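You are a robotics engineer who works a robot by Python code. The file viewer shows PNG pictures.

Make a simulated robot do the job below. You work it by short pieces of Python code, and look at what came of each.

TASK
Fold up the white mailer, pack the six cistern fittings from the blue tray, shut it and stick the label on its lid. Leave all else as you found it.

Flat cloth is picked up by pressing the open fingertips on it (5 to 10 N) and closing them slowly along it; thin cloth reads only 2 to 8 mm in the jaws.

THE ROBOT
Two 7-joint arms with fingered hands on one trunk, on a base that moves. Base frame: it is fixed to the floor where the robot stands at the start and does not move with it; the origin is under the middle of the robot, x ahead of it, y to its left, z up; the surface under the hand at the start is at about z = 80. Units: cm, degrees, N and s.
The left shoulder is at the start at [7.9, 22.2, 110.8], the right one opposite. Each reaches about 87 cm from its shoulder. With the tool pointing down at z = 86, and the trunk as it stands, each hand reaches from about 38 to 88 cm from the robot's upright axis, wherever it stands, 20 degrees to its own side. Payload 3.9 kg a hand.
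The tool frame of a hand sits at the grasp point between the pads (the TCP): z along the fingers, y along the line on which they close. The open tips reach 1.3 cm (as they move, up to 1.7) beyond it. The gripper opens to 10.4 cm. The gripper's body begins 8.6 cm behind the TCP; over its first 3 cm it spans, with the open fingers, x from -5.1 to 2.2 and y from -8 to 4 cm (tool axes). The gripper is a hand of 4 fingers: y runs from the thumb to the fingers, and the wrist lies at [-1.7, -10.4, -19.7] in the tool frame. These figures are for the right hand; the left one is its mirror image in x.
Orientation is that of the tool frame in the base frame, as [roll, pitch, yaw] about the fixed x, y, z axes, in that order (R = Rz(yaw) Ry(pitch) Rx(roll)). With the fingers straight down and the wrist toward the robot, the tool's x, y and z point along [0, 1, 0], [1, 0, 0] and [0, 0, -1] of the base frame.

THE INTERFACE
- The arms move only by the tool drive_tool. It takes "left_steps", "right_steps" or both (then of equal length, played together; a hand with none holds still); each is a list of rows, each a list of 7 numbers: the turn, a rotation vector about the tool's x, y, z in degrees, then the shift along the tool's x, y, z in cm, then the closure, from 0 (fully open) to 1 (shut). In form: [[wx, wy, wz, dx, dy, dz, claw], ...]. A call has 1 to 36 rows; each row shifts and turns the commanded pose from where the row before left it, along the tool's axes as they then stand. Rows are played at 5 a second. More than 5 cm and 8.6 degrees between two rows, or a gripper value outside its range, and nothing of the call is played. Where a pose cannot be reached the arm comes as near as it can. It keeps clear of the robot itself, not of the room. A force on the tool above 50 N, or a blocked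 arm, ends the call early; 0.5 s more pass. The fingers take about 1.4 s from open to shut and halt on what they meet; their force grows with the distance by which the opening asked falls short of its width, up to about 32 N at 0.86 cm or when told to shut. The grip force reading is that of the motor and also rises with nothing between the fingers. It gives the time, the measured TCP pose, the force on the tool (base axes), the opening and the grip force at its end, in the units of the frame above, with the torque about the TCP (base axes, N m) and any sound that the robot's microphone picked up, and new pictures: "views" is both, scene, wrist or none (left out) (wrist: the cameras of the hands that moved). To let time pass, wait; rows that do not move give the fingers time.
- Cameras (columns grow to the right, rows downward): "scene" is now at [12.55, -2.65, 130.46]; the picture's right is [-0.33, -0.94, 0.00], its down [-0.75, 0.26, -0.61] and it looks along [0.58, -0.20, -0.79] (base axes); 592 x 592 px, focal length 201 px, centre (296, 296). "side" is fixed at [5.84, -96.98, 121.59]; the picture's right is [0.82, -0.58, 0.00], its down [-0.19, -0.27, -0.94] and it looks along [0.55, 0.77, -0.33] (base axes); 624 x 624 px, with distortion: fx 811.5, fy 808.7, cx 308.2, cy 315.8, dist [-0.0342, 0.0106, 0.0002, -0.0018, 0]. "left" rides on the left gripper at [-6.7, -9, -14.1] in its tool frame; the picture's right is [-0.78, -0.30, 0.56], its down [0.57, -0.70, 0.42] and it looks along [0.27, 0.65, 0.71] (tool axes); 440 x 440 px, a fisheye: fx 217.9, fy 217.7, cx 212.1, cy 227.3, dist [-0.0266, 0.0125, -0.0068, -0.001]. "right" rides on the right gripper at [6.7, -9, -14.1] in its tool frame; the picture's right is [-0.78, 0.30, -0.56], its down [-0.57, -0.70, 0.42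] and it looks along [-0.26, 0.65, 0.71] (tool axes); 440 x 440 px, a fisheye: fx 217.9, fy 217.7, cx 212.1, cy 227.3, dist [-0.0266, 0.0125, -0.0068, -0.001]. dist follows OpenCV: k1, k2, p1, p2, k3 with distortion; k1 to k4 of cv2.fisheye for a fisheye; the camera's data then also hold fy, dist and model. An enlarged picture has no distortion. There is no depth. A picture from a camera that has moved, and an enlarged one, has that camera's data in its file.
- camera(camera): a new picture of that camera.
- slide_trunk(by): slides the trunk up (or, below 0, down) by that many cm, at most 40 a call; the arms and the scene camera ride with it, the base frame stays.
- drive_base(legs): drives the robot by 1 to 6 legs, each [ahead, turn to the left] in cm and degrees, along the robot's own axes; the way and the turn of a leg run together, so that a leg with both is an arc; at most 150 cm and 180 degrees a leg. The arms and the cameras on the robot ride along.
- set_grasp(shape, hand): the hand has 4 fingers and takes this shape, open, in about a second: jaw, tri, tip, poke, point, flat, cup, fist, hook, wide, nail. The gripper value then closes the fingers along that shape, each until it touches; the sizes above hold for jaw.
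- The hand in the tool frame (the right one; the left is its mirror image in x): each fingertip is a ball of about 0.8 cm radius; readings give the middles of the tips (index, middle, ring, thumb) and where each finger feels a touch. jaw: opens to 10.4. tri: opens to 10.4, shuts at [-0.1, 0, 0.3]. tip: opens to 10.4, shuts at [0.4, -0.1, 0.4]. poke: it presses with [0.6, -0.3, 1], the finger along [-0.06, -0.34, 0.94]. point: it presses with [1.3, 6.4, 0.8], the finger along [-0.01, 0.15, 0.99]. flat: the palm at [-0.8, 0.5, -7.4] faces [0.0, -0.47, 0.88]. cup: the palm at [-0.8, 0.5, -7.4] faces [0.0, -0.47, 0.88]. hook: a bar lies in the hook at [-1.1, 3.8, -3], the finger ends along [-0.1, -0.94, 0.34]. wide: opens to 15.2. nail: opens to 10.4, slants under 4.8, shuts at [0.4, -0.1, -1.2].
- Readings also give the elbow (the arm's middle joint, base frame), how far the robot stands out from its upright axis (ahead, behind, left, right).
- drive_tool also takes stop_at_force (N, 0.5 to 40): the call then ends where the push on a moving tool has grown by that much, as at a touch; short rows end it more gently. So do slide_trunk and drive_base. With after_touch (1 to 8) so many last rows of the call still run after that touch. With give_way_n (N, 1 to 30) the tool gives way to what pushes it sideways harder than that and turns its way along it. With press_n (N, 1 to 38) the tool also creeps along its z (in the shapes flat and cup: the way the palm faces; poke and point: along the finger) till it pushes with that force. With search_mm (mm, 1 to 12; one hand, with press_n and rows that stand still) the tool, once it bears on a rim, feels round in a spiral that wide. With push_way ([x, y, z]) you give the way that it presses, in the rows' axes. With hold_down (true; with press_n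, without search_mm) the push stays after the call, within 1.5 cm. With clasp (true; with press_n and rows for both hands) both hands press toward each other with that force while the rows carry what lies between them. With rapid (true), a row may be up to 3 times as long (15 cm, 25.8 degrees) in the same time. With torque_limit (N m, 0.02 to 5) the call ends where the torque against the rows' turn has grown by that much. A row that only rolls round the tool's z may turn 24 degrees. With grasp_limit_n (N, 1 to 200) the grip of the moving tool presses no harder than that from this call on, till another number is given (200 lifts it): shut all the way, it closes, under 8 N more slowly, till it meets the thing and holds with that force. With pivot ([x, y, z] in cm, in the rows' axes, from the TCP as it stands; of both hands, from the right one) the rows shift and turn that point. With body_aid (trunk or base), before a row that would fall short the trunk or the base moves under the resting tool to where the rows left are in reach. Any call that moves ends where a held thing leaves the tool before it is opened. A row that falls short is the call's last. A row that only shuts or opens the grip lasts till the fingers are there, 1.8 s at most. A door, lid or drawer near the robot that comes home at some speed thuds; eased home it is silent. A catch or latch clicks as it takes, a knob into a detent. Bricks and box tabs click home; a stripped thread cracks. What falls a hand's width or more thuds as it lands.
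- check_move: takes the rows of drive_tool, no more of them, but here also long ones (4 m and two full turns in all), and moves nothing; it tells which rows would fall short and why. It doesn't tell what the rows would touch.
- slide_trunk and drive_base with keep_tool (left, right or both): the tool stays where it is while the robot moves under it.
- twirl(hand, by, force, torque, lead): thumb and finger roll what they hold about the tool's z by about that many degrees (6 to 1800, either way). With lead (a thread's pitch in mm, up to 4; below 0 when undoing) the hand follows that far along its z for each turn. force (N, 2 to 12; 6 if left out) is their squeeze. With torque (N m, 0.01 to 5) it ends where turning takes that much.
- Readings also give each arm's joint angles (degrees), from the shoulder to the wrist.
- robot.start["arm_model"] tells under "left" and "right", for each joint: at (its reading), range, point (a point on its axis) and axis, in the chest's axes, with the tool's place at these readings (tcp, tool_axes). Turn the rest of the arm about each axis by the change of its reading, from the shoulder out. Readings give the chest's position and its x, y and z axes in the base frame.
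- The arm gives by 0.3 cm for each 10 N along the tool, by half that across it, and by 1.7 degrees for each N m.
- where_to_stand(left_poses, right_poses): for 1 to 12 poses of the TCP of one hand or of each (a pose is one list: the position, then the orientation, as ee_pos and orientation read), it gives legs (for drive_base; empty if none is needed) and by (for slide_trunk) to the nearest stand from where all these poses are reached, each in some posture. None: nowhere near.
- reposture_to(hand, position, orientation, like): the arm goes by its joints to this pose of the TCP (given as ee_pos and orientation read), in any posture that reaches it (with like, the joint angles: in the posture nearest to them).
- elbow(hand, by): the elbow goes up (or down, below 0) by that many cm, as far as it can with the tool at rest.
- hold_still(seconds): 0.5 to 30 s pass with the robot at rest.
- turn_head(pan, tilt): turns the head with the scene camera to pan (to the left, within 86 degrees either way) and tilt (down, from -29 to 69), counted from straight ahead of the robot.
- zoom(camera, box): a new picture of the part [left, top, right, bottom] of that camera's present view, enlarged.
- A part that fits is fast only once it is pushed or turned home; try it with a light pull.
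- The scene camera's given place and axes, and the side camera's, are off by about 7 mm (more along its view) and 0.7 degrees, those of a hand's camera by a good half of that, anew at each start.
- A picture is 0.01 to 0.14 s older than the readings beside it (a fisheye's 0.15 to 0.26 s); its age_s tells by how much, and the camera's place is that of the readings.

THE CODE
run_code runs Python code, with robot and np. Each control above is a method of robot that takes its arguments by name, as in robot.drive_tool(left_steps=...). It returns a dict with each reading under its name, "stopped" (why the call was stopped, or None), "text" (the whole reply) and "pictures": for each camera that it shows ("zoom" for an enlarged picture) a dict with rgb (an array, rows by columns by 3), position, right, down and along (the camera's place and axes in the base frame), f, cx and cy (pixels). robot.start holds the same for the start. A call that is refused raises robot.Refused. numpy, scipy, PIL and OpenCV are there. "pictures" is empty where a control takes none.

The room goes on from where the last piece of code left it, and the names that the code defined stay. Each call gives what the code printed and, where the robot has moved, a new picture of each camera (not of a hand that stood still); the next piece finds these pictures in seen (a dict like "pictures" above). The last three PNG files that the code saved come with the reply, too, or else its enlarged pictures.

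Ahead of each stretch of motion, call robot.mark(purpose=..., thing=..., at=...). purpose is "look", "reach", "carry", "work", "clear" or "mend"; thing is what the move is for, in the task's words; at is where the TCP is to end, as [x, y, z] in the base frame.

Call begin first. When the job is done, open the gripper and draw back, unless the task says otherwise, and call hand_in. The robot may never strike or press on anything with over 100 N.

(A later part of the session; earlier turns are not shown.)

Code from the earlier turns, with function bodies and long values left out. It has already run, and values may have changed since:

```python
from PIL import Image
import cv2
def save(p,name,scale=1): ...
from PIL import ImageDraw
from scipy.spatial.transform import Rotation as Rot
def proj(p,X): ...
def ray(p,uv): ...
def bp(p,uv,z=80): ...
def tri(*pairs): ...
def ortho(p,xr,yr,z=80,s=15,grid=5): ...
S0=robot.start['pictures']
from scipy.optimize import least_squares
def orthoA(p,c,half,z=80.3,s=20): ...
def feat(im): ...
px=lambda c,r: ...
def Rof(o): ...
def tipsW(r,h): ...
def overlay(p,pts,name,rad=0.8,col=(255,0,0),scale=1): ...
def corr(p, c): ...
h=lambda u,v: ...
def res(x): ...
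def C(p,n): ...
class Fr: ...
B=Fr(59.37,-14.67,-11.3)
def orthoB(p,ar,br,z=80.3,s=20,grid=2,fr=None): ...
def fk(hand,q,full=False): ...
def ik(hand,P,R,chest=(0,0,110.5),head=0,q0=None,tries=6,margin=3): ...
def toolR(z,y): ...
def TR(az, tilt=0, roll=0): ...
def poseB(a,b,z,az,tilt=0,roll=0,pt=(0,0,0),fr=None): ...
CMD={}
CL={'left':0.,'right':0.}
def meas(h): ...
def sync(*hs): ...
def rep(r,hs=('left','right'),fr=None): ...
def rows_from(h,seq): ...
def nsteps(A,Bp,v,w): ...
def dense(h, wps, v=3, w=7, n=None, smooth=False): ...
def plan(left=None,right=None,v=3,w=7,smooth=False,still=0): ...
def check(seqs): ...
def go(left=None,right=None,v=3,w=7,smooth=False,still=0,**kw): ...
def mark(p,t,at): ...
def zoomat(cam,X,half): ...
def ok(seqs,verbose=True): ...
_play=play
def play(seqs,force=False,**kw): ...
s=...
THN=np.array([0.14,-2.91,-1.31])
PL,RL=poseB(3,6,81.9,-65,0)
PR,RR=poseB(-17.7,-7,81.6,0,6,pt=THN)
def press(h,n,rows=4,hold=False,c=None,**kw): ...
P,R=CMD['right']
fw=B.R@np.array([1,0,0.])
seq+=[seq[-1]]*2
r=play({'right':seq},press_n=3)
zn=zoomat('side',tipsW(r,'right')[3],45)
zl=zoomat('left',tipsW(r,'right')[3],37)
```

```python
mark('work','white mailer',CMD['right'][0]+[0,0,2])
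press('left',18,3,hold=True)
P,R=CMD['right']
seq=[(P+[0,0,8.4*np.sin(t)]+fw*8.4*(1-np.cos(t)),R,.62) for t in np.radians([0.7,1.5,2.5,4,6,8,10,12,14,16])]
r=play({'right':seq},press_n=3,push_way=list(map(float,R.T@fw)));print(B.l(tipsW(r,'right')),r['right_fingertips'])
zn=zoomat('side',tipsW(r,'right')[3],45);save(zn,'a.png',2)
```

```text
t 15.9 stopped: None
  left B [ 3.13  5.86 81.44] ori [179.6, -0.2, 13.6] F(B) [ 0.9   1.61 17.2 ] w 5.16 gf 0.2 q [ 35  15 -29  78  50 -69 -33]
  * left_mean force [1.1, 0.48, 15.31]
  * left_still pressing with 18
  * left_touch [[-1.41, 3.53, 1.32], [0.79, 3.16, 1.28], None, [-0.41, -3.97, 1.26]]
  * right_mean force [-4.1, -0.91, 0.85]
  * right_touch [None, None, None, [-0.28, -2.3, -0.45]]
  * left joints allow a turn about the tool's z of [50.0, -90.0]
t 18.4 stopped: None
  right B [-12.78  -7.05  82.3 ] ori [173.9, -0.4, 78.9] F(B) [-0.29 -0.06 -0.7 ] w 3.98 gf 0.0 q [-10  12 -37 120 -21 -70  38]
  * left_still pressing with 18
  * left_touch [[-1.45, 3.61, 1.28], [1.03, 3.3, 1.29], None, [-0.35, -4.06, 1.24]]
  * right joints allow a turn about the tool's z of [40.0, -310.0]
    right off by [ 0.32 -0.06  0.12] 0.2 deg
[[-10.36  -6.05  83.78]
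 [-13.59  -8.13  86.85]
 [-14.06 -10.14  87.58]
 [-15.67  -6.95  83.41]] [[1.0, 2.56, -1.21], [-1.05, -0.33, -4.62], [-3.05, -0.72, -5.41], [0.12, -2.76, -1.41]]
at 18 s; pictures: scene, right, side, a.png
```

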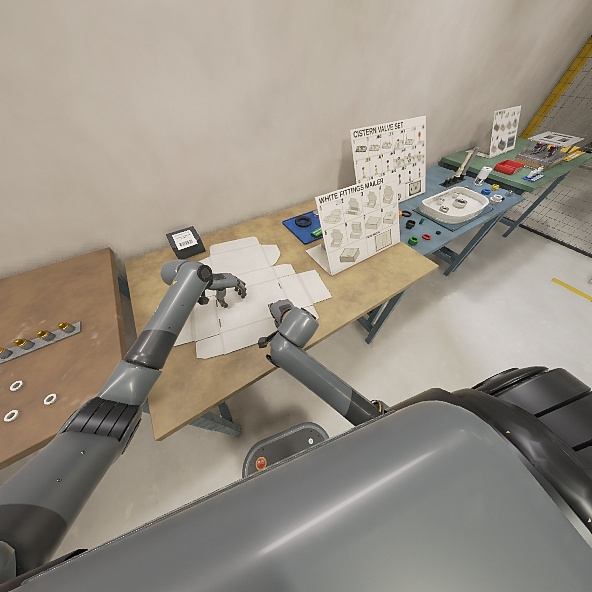

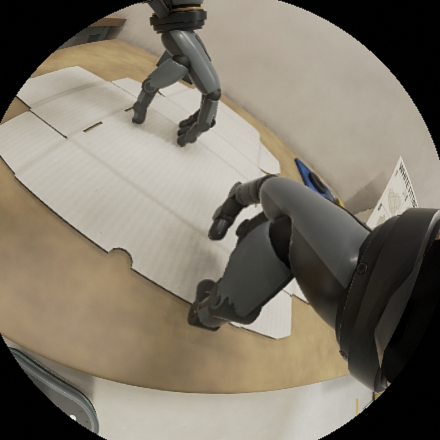

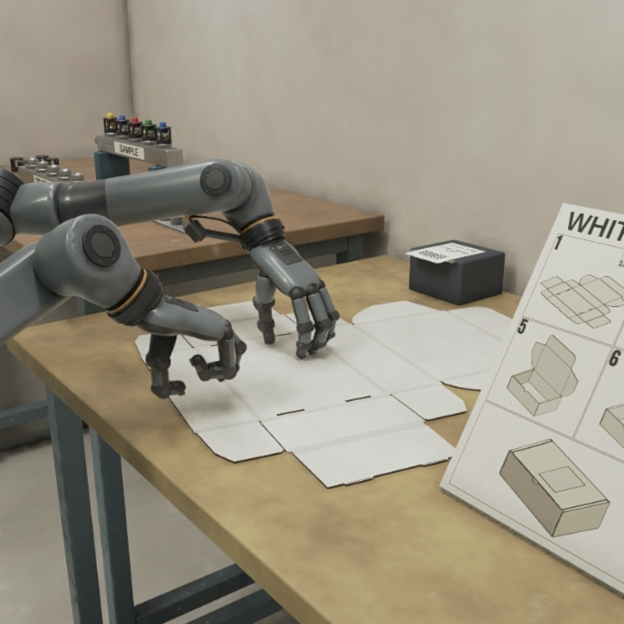

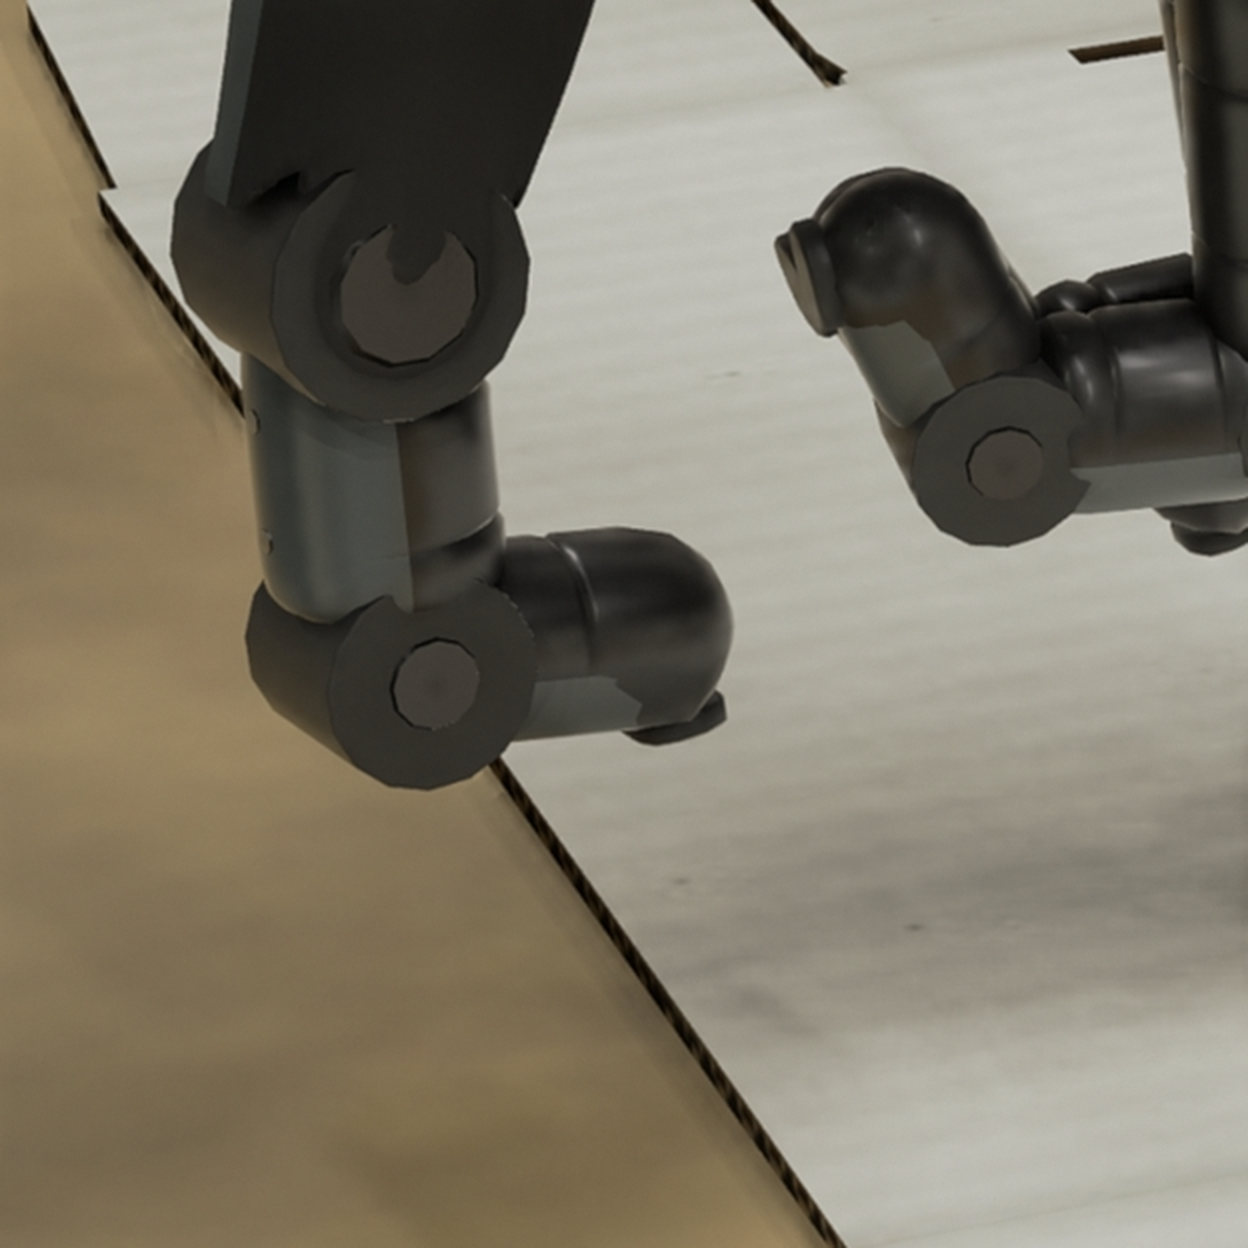

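```python
ZT=80.25
def _R(ax,deg): return Rot.from_rotvec(np.array(ax,float)*np.radians(deg)).as_matrix()
A0=dict(F=0,K=0,eFL=0,eFR=0,eKL=0,eKR=0,sL=0,sR=0,r1L=0,r2L=0,r1R=0,r2R=0,lid=0,wL=0,wR=0,tuck=0)
def panels(A):
    A={**A0,**A}
    def H(par,pt,ax,deg):
        R=_R(ax,deg);pt=np.array([pt[0],pt[1],0.]);return lambda X:par((np.array(X,float)-pt)@R.T+pt)
    I=lambda X:np.array(X,float)+[0,0,ZT]
    T={'base':I}
    T['F']=H(I,(-8.4,0),(0,1,0),A['F']);T['K']=H(I,(8.4,0),(0,-1,0),A['K'])
    T['lid']=H(T['K'],(16.2,0),(0,-1,0),A['lid']);T['tuck']=H(T['lid'],(32.7,0),(0,-1,0),A['tuck'])
    Pl={'base':[(-8.4,-12.8),(8.4,-12.8),(8.4,12.8),(-8.4,12.8)],'F':[(-8.4,-12.55),(-16.25,-12.55),(-16.25,-1.1),(-15.2,0),(-16.25,1.1),(-16.25,12.55),(-8.4,12.55)],
        'K':[(8.4,-12.55),(16.2,-12.55),(16.2,12.55),(8.4,12.55)],'lid':[(16.2,-11.75),(32.7,-11.75),(32.7,11.75),(16.2,11.75)],
        'tuck':[(32.7,-11.3),(38.3,-11.3),(39.5,-10.8),(40,-9.6),(40,9.6),(39.5,10.8),(38.3,11.3),(32.7,11.3)]}
    for n,s in(('L',1),('R',-1)):
        ax=(s,0,0)
        T['eF'+n]=H(T['F'],(0,12.55*s),ax,A['eF'+n]);T['eK'+n]=H(T['K'],(0,12.55*s),ax,A['eK'+n])
        e=[(8.75,12.55),(8.75,20.1),(9.15,20.55),(14.45,20.55),(15.65,18),(16.05,12.55)]
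        Pl['eF'+n]=[(-a,b*s) for a,b in e];Pl['eK'+n]=[(a,b*s) for a,b in e]
        T['s'+n]=H(I,(0,12.8*s),ax,A['s'+n]);T['r1'+n]=H(T['s'+n],(0,20.7*s),ax,A['r1'+n]);T['in'+n]=H(T['r1'+n],(0,21.35*s),ax,A['r2'+n])
        Pl['s'+n]=[(-8.55,12.8*s),(-8.55,20.7*s),(8.55,20.7*s),(8.55,12.8*s)]
        Pl['in'+n]=[(a,b*s) for a,b in[(-8.15,21.35),(-7.85,28.95),(-6,28.95),(-6,29.25),(-2.9,29.25),(-2.9,28.95),(2.9,28.95),(2.9,29.25),(6,29.25),(6,28.95),(7.85,28.95),(8.15,21.35)]]
        T['w'+n]=H(T['lid'],(0,11.75*s),ax,A['w'+n])
        Pl['w'+n]=[(a,b*s) for a,b in[(16.5,11.75),(16.7,13),(17.4,14.3),(19.6,16.5),(23.5,18.65),(29.7,18.65),(32.1,11.75)]]
        for k,sa in(('1',1),('2',-1)):
            T['slot'+n+k]=I;Pl['slot'+n+k]=[(2.75*sa,12*s),(6.15*sa,12*s),(6.15*sa,12.45*s),(2.75*sa,12.45*s)]
    return {k:T[k](np.array([(a,b,0) for a,b in v])) for k,v in Pl.items()},T
def ov(p,A,name=None,scale=2,fr=None,pts=()):
    fr=fr or B
    im=Image.fromarray(p['rgb']);im=im.resize((int(im.width*scale),int(im.height*scale)),Image.LANCZOS);d=ImageDraw.Draw(im,'RGBA')
    for k,v in panels(A)[0].items():
        v=np.vstack([v,v[:1]]);v=np.vstack([np.linspace(v[i],v[i+1],6) for i in range(len(v)-1)])
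        uv=(proj(p,fr.w(v))+.5)*scale-.5;d.line([tuple(x) for x in uv],fill=(255,0,0,150))
    for X in pts:
        u,v=(proj(p,X)[0]+.5)*scale-.5;d.ellipse([u-3,v-3,u+3,v+3],outline=(0,0,255,255))
    if name: im.save(name)
    return im
REF={'side':C(S0['side'],'side')};B0=Fr(59.37,-14.67,-11.3)
def fitflat(p,pref,fr0,pts):
    # match flat features (box coords) against the start picture
    src=[];dst=[]
    for a,b in pts:
        Tm=feat(np.array(orthoB(pref,(a-3,a+3),(b-3,b+3),ZT,20,0,B0)))[20:100,20:100]
        I=feat(np.array(orthoB(p,(a-5,a+5),(b-5,b+5),ZT,20,0,fr0)))
        r=cv2.matchTemplate(I,Tm,cv2.TM_CCOEFF_NORMED);_,m,_,loc=cv2.minMaxLoc(r)
        d=np.array([-(loc[1]-60)/20,-(loc[0]-60)/20]);print((a,b),round(m,2),d)
        if m>0.85: src.append((a,b));dst.append(fr0.w([a+d[0],b+d[1],0])[:2])
    src=np.array(src,float);dst=np.array(dst)
    s=least_squares(lambda x:(Fr(*x).w(np.c_[src,np.zeros(len(src))])[:,:2]-dst).ravel(),[*fr0.o[:2],fr0.yaw]);print(s.x,np.abs(s.fun).max())
    return Fr(*s.x)
ps=C(robot.camera(camera='side')['pictures']['side'],'side')
B=fitflat(ps,REF['side'],B,[(-4.5,-12.2),(4.5,-12.2),(-8,-28.9),(-15,-19.5),(15,-19.5),(16.3,-12),(23.5,18.5),(15,19.5)])
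ov(zoomat('side',B.w([0,0,80]),190),{},'a.png')
ov(zoomat('scene',B.w([8,0,80]),80),{},'b.png')
```

```text
(-4.5, -12.2) 0.99 [ 0.55 -0.05]
(4.5, -12.2) 0.99 [0.5 0.1]
(-8, -28.9) 0.99 [ 0.8 -0.1]
(-15, -19.5) 1.0 [ 0.7 -0.1]
(15, -19.5) 0.96 [0.55 0.35]
(16.3, -12) 0.99 [0.55 0.35]
(23.5, 18.5) 1.0 [-0.05  0.4 ]
(15, 19.5) 0.29 [-0.25 -1.7 ]
[ 59.69 -14.67 -10.34] 0.07823274580364625
at 18 s; pictures: a.png, b.png
```

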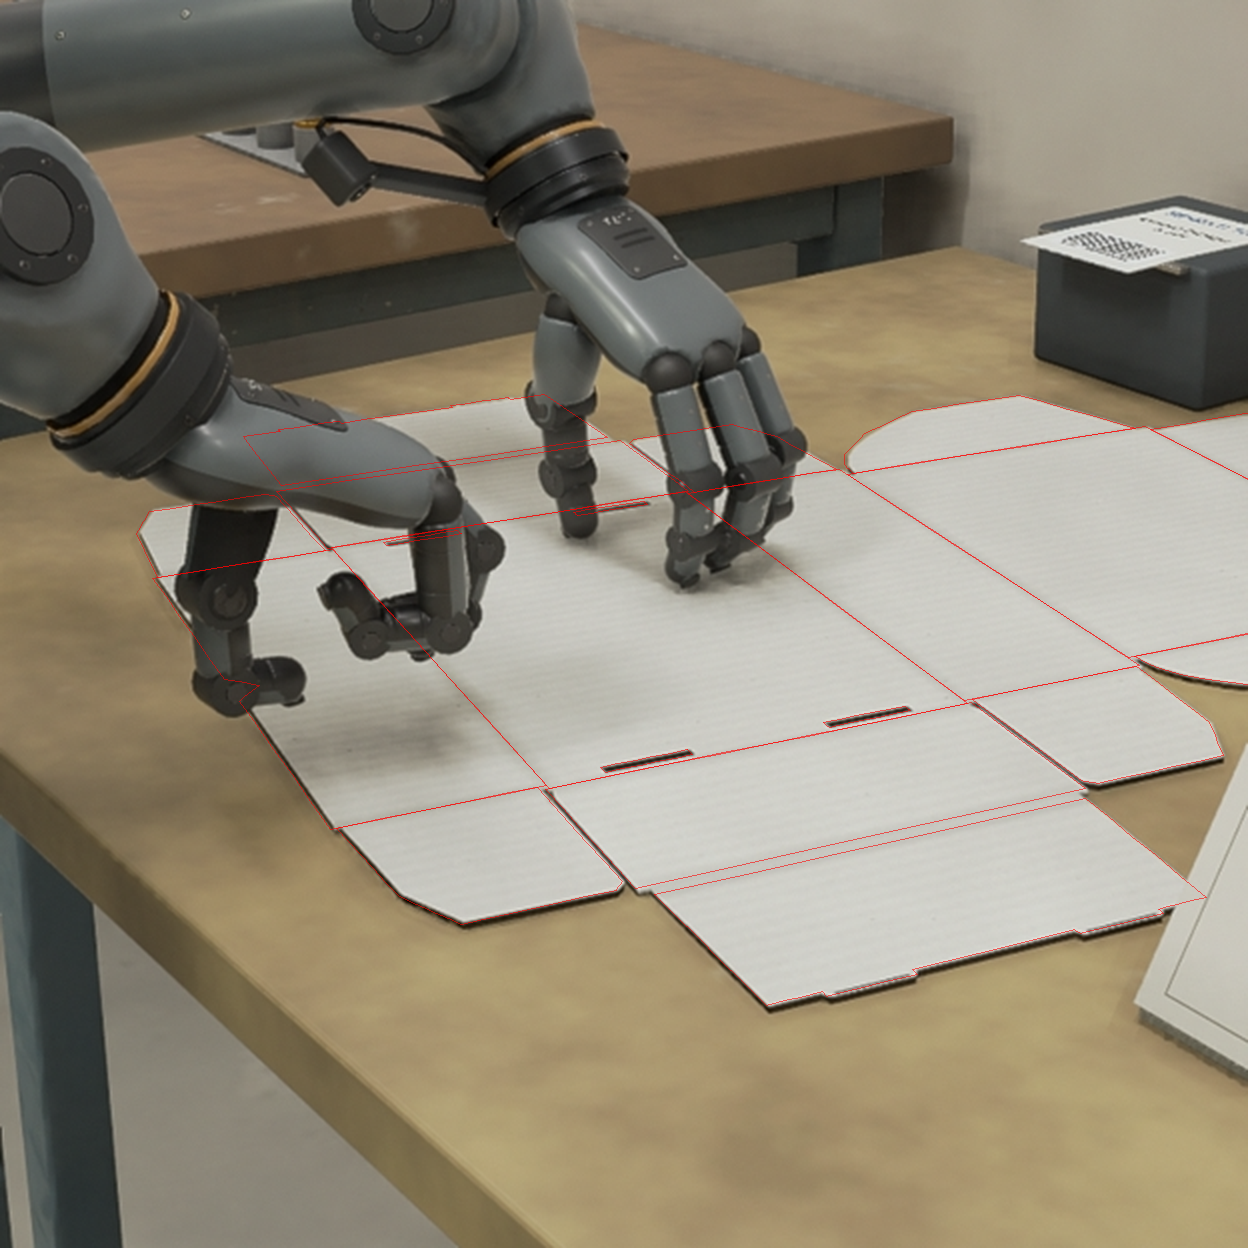

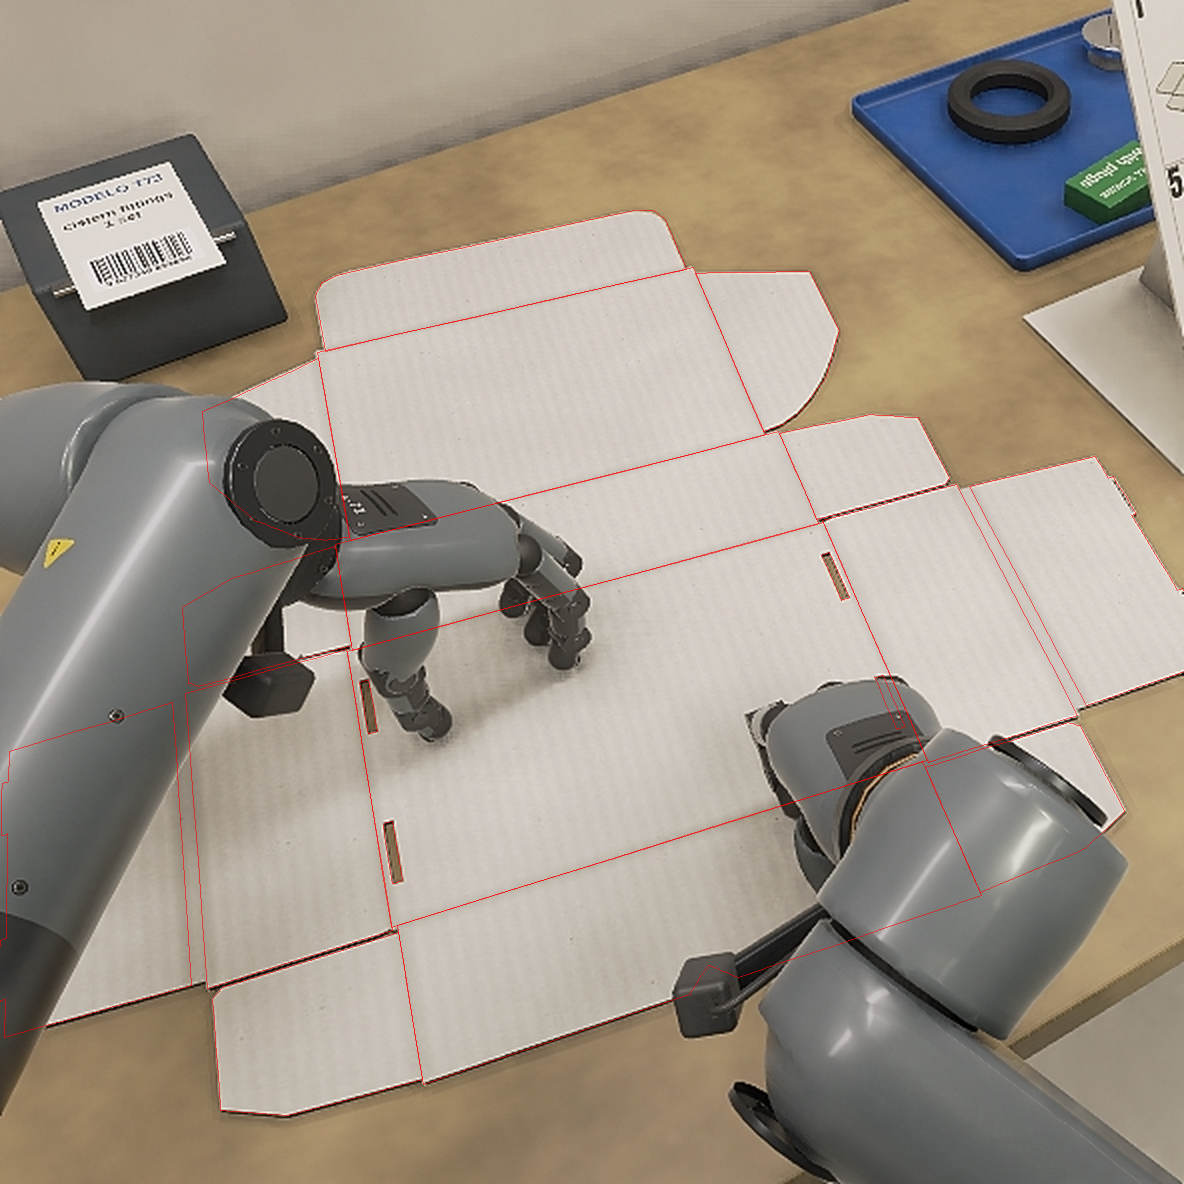

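```python
fw=B.R@np.array([1,0,0.]);up=np.array([0,0,1.])
P1,R1=poseB(-17.4,-4,81.05,0,7,pt=THN)
mark('mend','white mailer',P1)
press('left',26,3,hold=True)
go(right=[(P1+up*1.2-fw*.1,R1),(P1,R1)],v=1.2,smooth=True)
r=press('right',4,5);print(B.l(tipsW(r,'right'))[3])
P,R=CMD['right']
mark('work','white mailer',P+fw*2+up*4.5)
way=list(map(float,R.T@fw))
seq=[(P+fw*x,R,.62) for x in (0.2,0.4,0.55,0.65,0.7,0.7,0.7)]
r=play({'right':seq},press_n=12,push_way=way);print(B.l(tipsW(r,'right'))[3],r['right_fingertips'])
zn=zoomat('side',tipsW(r,'right')[3],45);save(zn,'a.png',2)
```

```text
t 19.3 stopped: None
  left B [ 2.98  5.71 81.52] ori [179.8, -0.6, 13.5] F(B) [-1.08  2.04 26.2 ] w 5.21 gf 0.1 q [ 35  15 -29  78  50 -68 -33]
  * left_mean force [-0.21, 1.86, 23.62]
  * left_still pressing with 26
  * left_touch [[-1.34, 3.51, 1.32], [0.88, 3.21, 1.27], None, [-0.33, -3.97, 1.22]]
  * right_mean force [-0.04, 0.17, -0.44]
  * left joints allow a turn about the tool's z of [50.0, -90.0]
t 21.4 stopped: None
  right B [-14.2   -3.96  80.  ] ori [173.0, -0.2, 79.8] F(B) [0.38 0.68 0.3 ] w 3.98 gf 0.0 q [-10  13 -42 116 -26 -66  43]
  * left_still pressing with 26
  * left_touch [[-1.39, 3.6, 1.36], [0.9, 3.28, 1.32], None, [-0.35, -4.03, 1.2]]
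  * right joints allow a turn about the tool's z of [40.0, -320.0]
    right off by [ 0.16  0.18 -0.1 ] 0.2 deg
t 22.7 stopped: None
  right B [-14.08  -3.97  79.89] ori [173.1, -0.2, 79.8] F(B) [0.88 0.77 5.  ] w 3.92 gf 0.0 q [-10  13 -41 116 -25 -66  43]
  * left_mean force [-0.32, 3.25, 25.98]
  * left_still pressing with 26
  * left_touch [[-1.36, 3.63, 1.29], [0.9, 3.32, 1.29], None, [-0.44, -3.94, 1.24]]
  * right_mean force [-0.45, -0.13, 3.5]
  * right_touch [None, None, None, [0.47, -3.15, -0.49]]
  * right joints allow a turn about the tool's z of [40.0, -320.0]
[-16.98  -4.01  80.74]
t 24.6 stopped: None
  right B [-13.65  -3.95  79.96] ori [173.4, -0.2, 79.8] F(B) [-11.6   -1.61   7.  ] w 4.13 gf 0.1 q [ -9  12 -41 115 -24 -67  42]
  * left_mean force [2.86, 1.74, 25.78]
  * left_still pressing with 26
  * left_touch [[-1.39, 3.61, 1.27], [0.61, 3.17, 1.4], None, [-0.41, -3.82, 1.26]]
  * right_mean force [-12.39, 1.21, 7.9]
  * right_touch [None, None, None, [-0.17, -2.78, -0.47]]
  * right joints allow a turn about the tool's z of [40.0, -320.0]
    right off by [-0.27  0.02  0.07] 0.3 deg
[-16.88  -3.95  81.  ] [[1.0, 2.56, -1.21], [-1.05, -0.33, -4.62], [-3.05, -0.72, -5.41], [0.01, -3.09, -1.4]]
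at 25 s; pictures: scene, right, side, a.png
```

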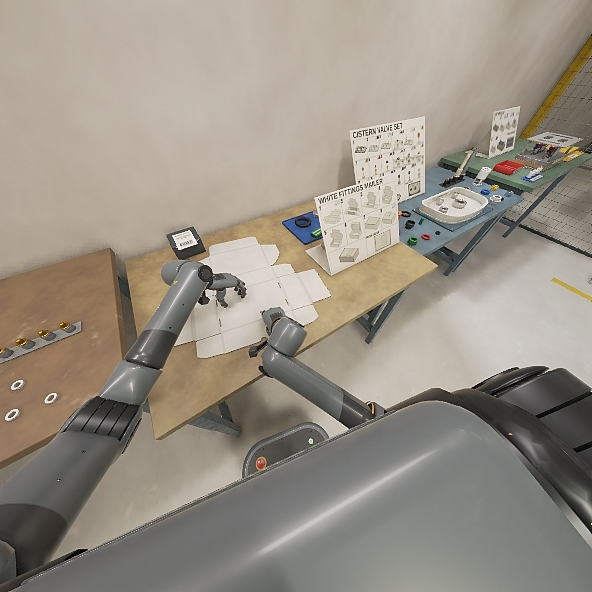

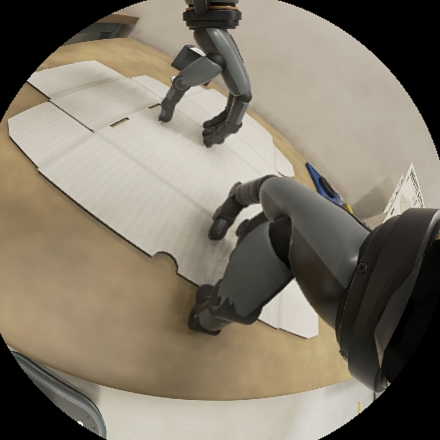

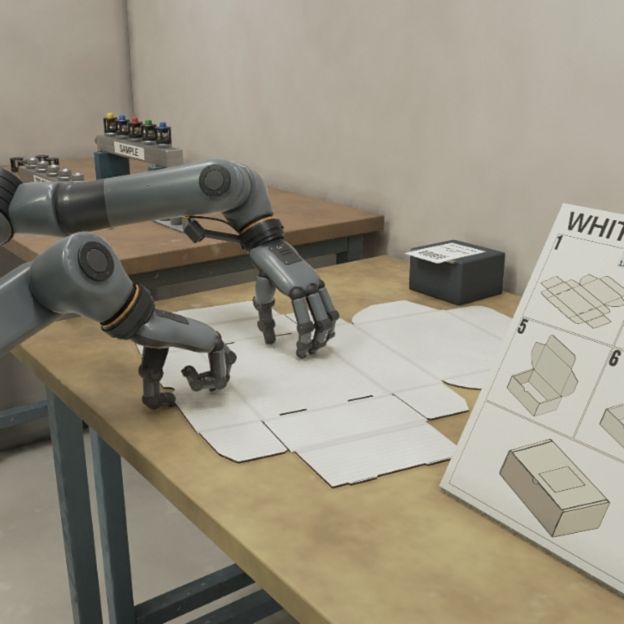

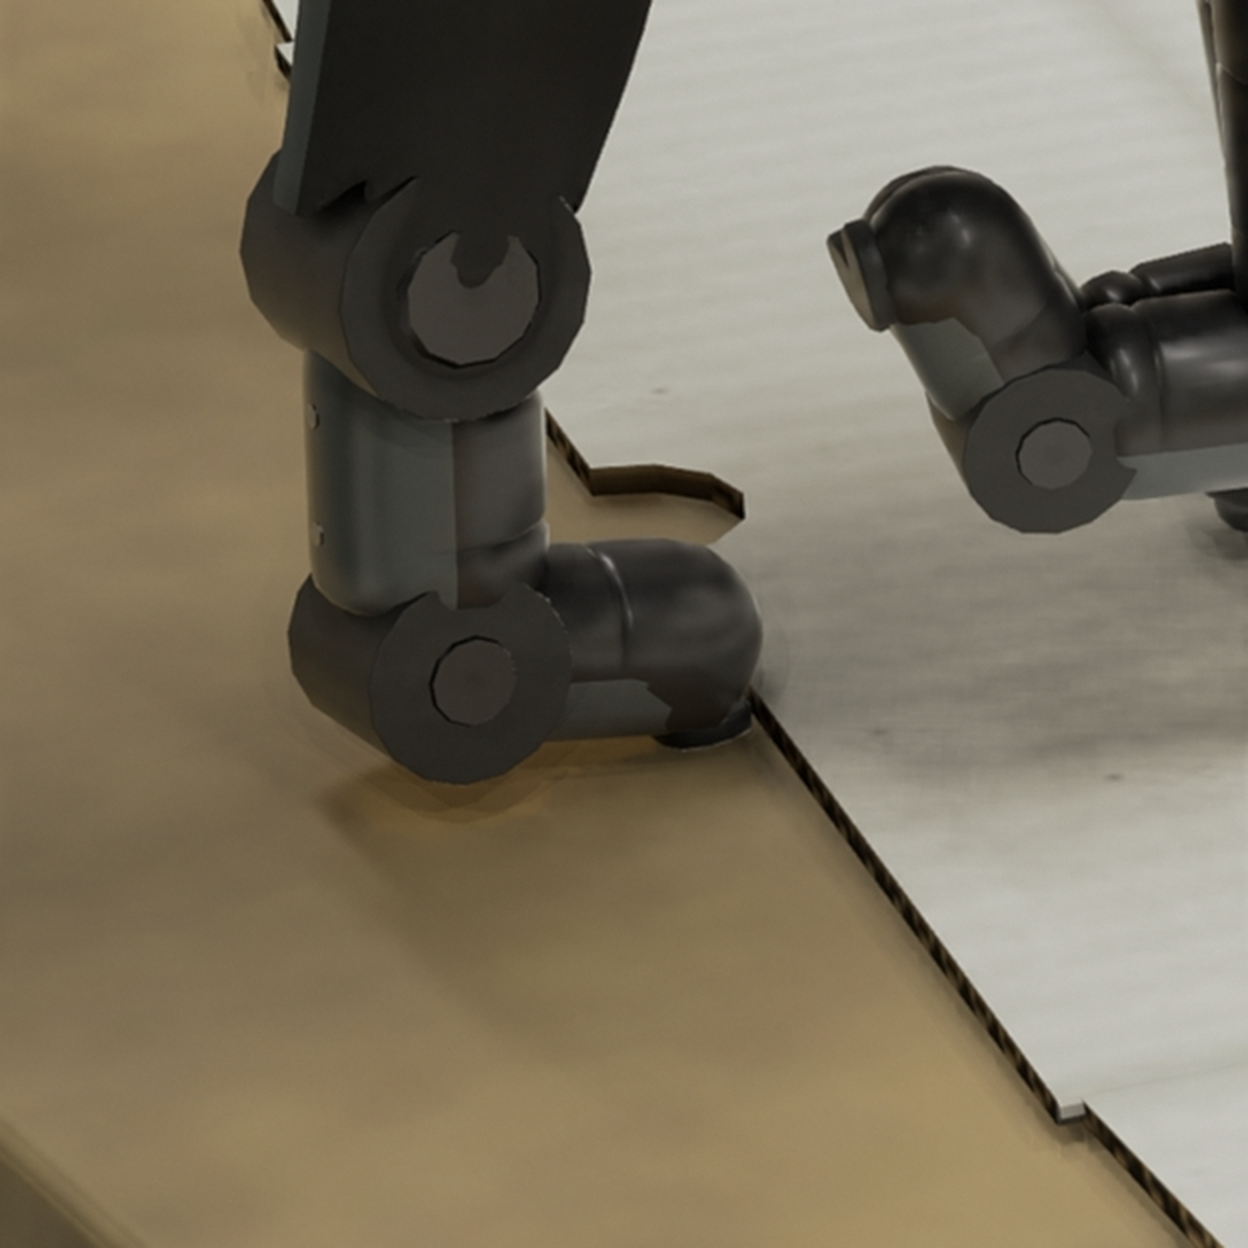

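```python
P,R=CMD['right'];Pe=P.copy()
arc=lambda t:Pe+up*7.85*np.sin(np.radians(t))+fw*7.85*(1-np.cos(np.radians(t)))
seq=[(arc(t),R,.62) for t in (1.5,3,5,7,7,7)]
r=play({'right':seq},press_n=12,push_way=way);print(B.l(tipsW(r,'right'))[3],r['right_fingertips'],r['robot x, y, heading'])
zn=zoomat('side',tipsW(r,'right')[3],45);save(zn,'a.png',2)
```

```text
t 26.3 stopped: None
  right B [-13.5   -4.15  80.4 ] ori [173.2, 0.0, 79.9] F(B) [-10.16  -3.38  -0.4 ] w 3.99 gf 0.0 q [ -9  12 -41 116 -24 -68  42]
  * left_mean force [4.05, 2.37, 25.81]
  * left_still pressing with 26
  * left_touch [[-1.42, 3.52, 1.22], [0.73, 3.21, 1.19], None, [-0.4, -3.93, 1.34]]
  * right_mean force [-11.15, -1.47, -0.9]
  * right_touch [None, None, None, [-0.47, -2.43, -0.37]]
  * right joints allow a turn about the tool's z of [40.0, -300.0]
    right off by [ 0.09 -0.2  -0.52] 0.3 deg
[-16.63  -4.15  81.24] [[1.0, 2.56, -1.21], [-1.05, -0.33, -4.62], [-3.05, -0.72, -5.41], [0.01, -3.01, -1.2]] [2.21, -0.53, -11.4]
at 26 s; pictures: scene, right, side, a.png
```

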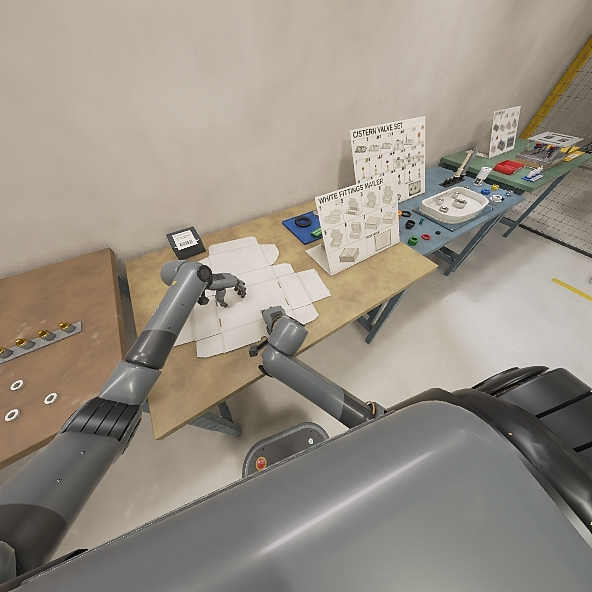

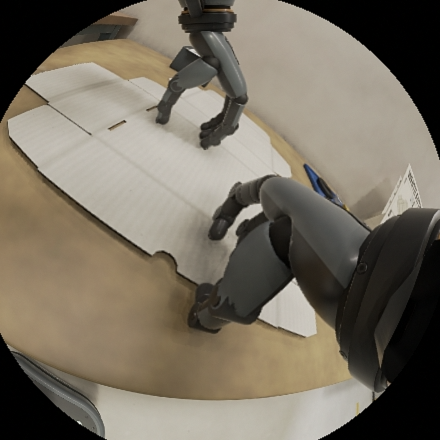

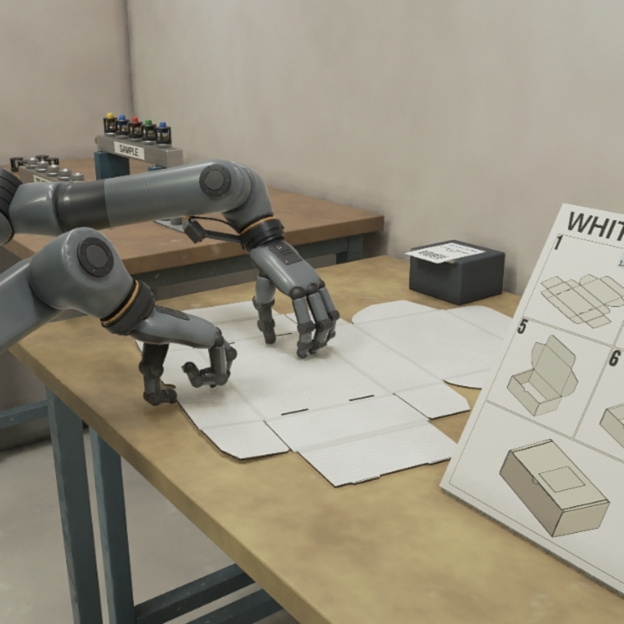

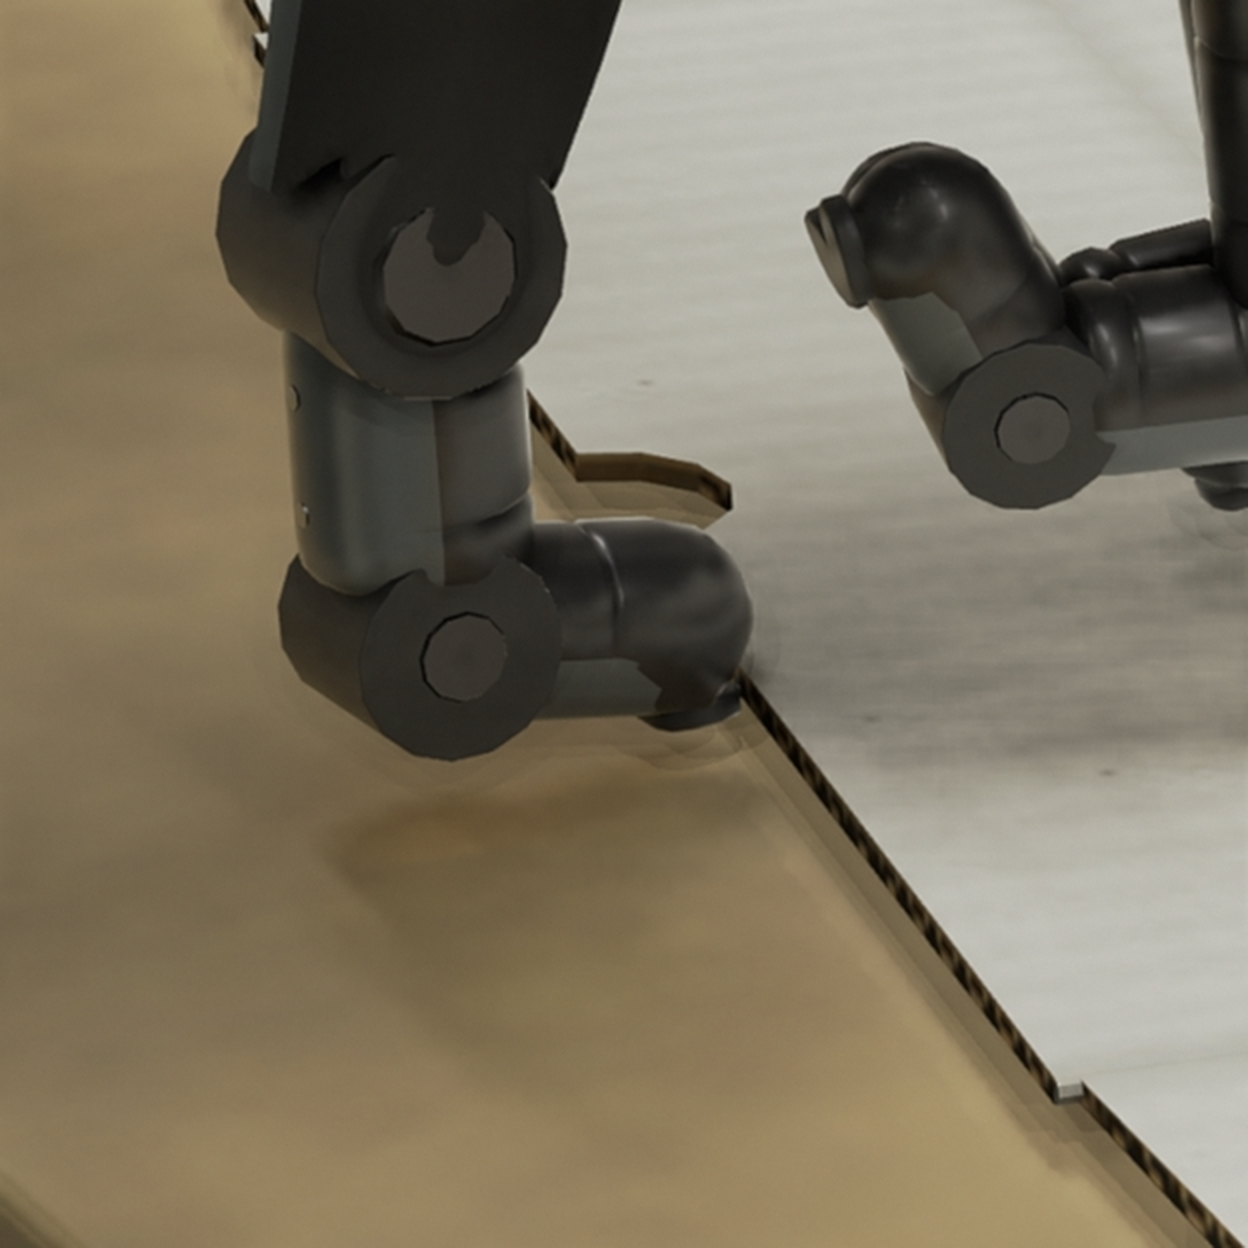

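```python
P,R=CMD['right'];t0=3.3
d=lambda t:up*7.85*np.sin(np.radians(t))+fw*7.85*(1-np.cos(np.radians(t)))
seq=[(P+d(t)-d(t0),R,.62) for t in (5,7.5,10,13,16,20,24,28,32,36,40,40,40)]
wy=fw*np.cos(np.radians(18))-up*np.sin(np.radians(18))
mark('work','white mailer',seq[-1][0])
r=play({'right':seq},press_n=12,push_way=list(map(float,R.T@wy)));print(B.l(tipsW(r,'right'))[3],r['right_fingertips'])
zn=zoomat('side',tipsW(r,'right')[3],60);save(zn,'a.png',2)
```

```text
t 29.4 stopped: None
  right B [-9.06 -4.1  84.56] ori [172.9, -0.1, 79.9] F(B) [-0.98 -0.18 -0.2 ] w 3.96 gf 0.1 q [  0   9 -37 115 -19 -74  38]
  * left_mean force [2.29, 1.47, 25.82]
  * left_still pressing with 26
  * left_touch [[-1.42, 3.53, 1.27], [0.76, 3.27, 1.3], None, [-0.46, -3.98, 1.3]]
  * right_mean force [0.43, 0.0, -0.31]
  * right joints allow a turn about the tool's z of [30.0, -230.0]
    right off by [ 2.62  0.05 -0.43] 0.3 deg
[-12.12  -4.13  85.47] [[1.0, 2.56, -1.21], [-1.05, -0.33, -4.62], [-3.05, -0.72, -5.41], [-0.02, -2.93, -1.28]]
at 29 s; pictures: scene, right, side, a.png
```

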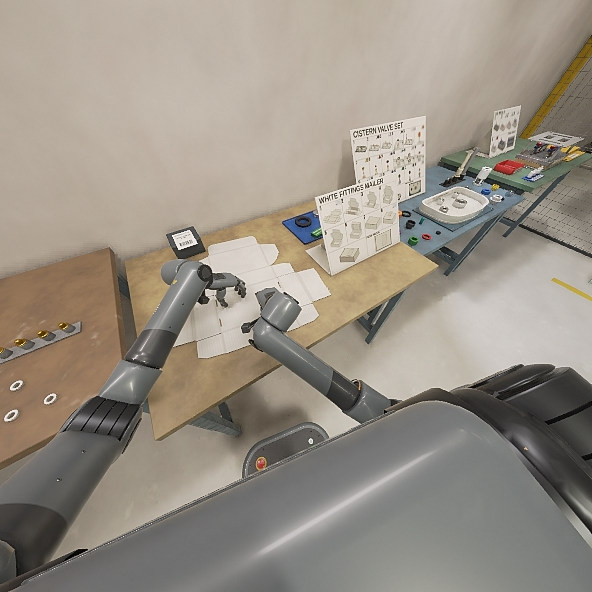

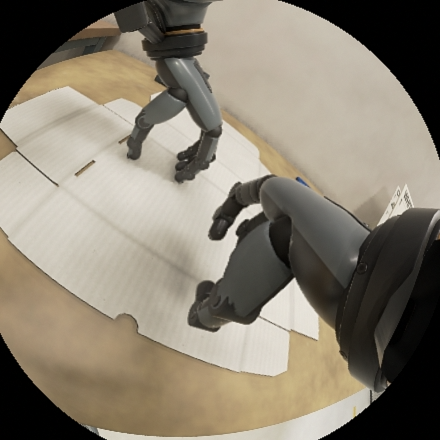

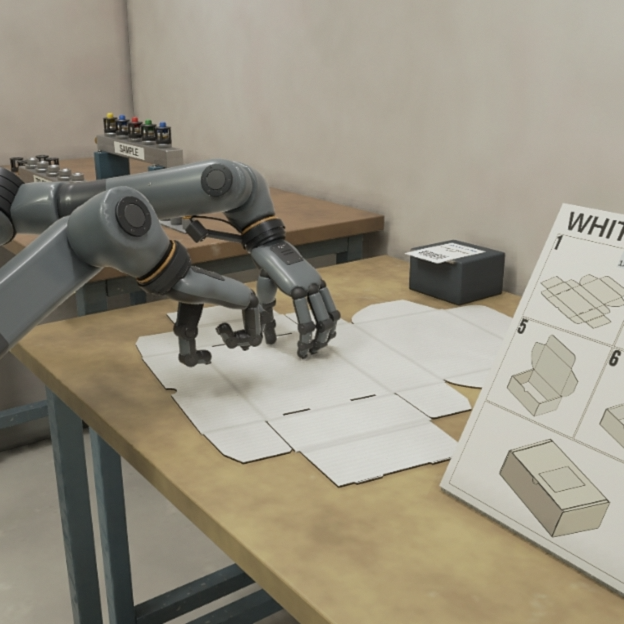

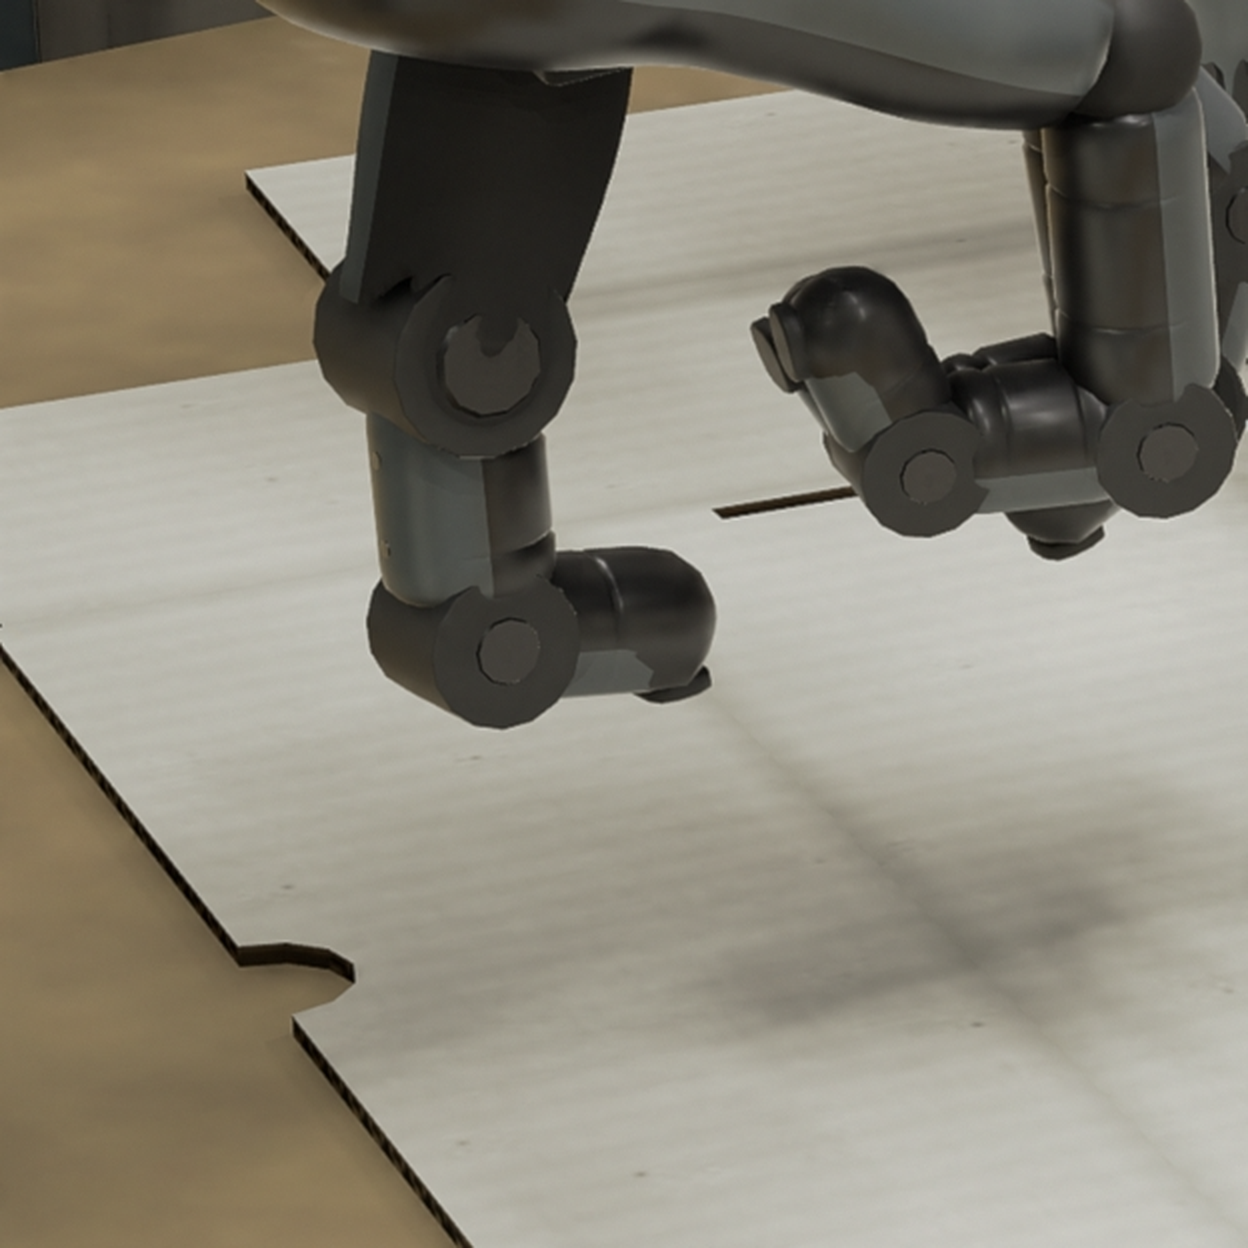

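```python
ps=C(robot.camera(camera='side')['pictures']['side'],'side')
B=fitflat(ps,REF['side'],B,[(-4.5,-12.2),(4.5,-12.2),(-8,-28.9),(15,-19.5),(16.3,-12),(23.5,18.5)])
z=zoomat('side',B.w([-12,-16,80]),55);ov(z,{},'a.png')
z=zoomat('right',B.w([-13,4,80]),90);ov(z,{},'b.png',3)
z=zoomat('left',B.w([-10,14,80]),70);ov(z,{},'c.png',3)
```

```text
(-4.5, -12.2) 0.99 [ 0.7 -0.2]
(4.5, -12.2) 0.98 [0.65 0.  ]
(-8, -28.9) 0.98 [ 1.05 -0.2 ]
(15, -19.5) 0.82 [0.6 0.3]
(16.3, -12) 0.99 [0.7 0.3]
(23.5, 18.5) 1.0 [-0.1  0.4]
[ 60.05 -14.83  -9.02] 0.06657257071056932
at 29 s; pictures: a.png, b.png, c.png
```

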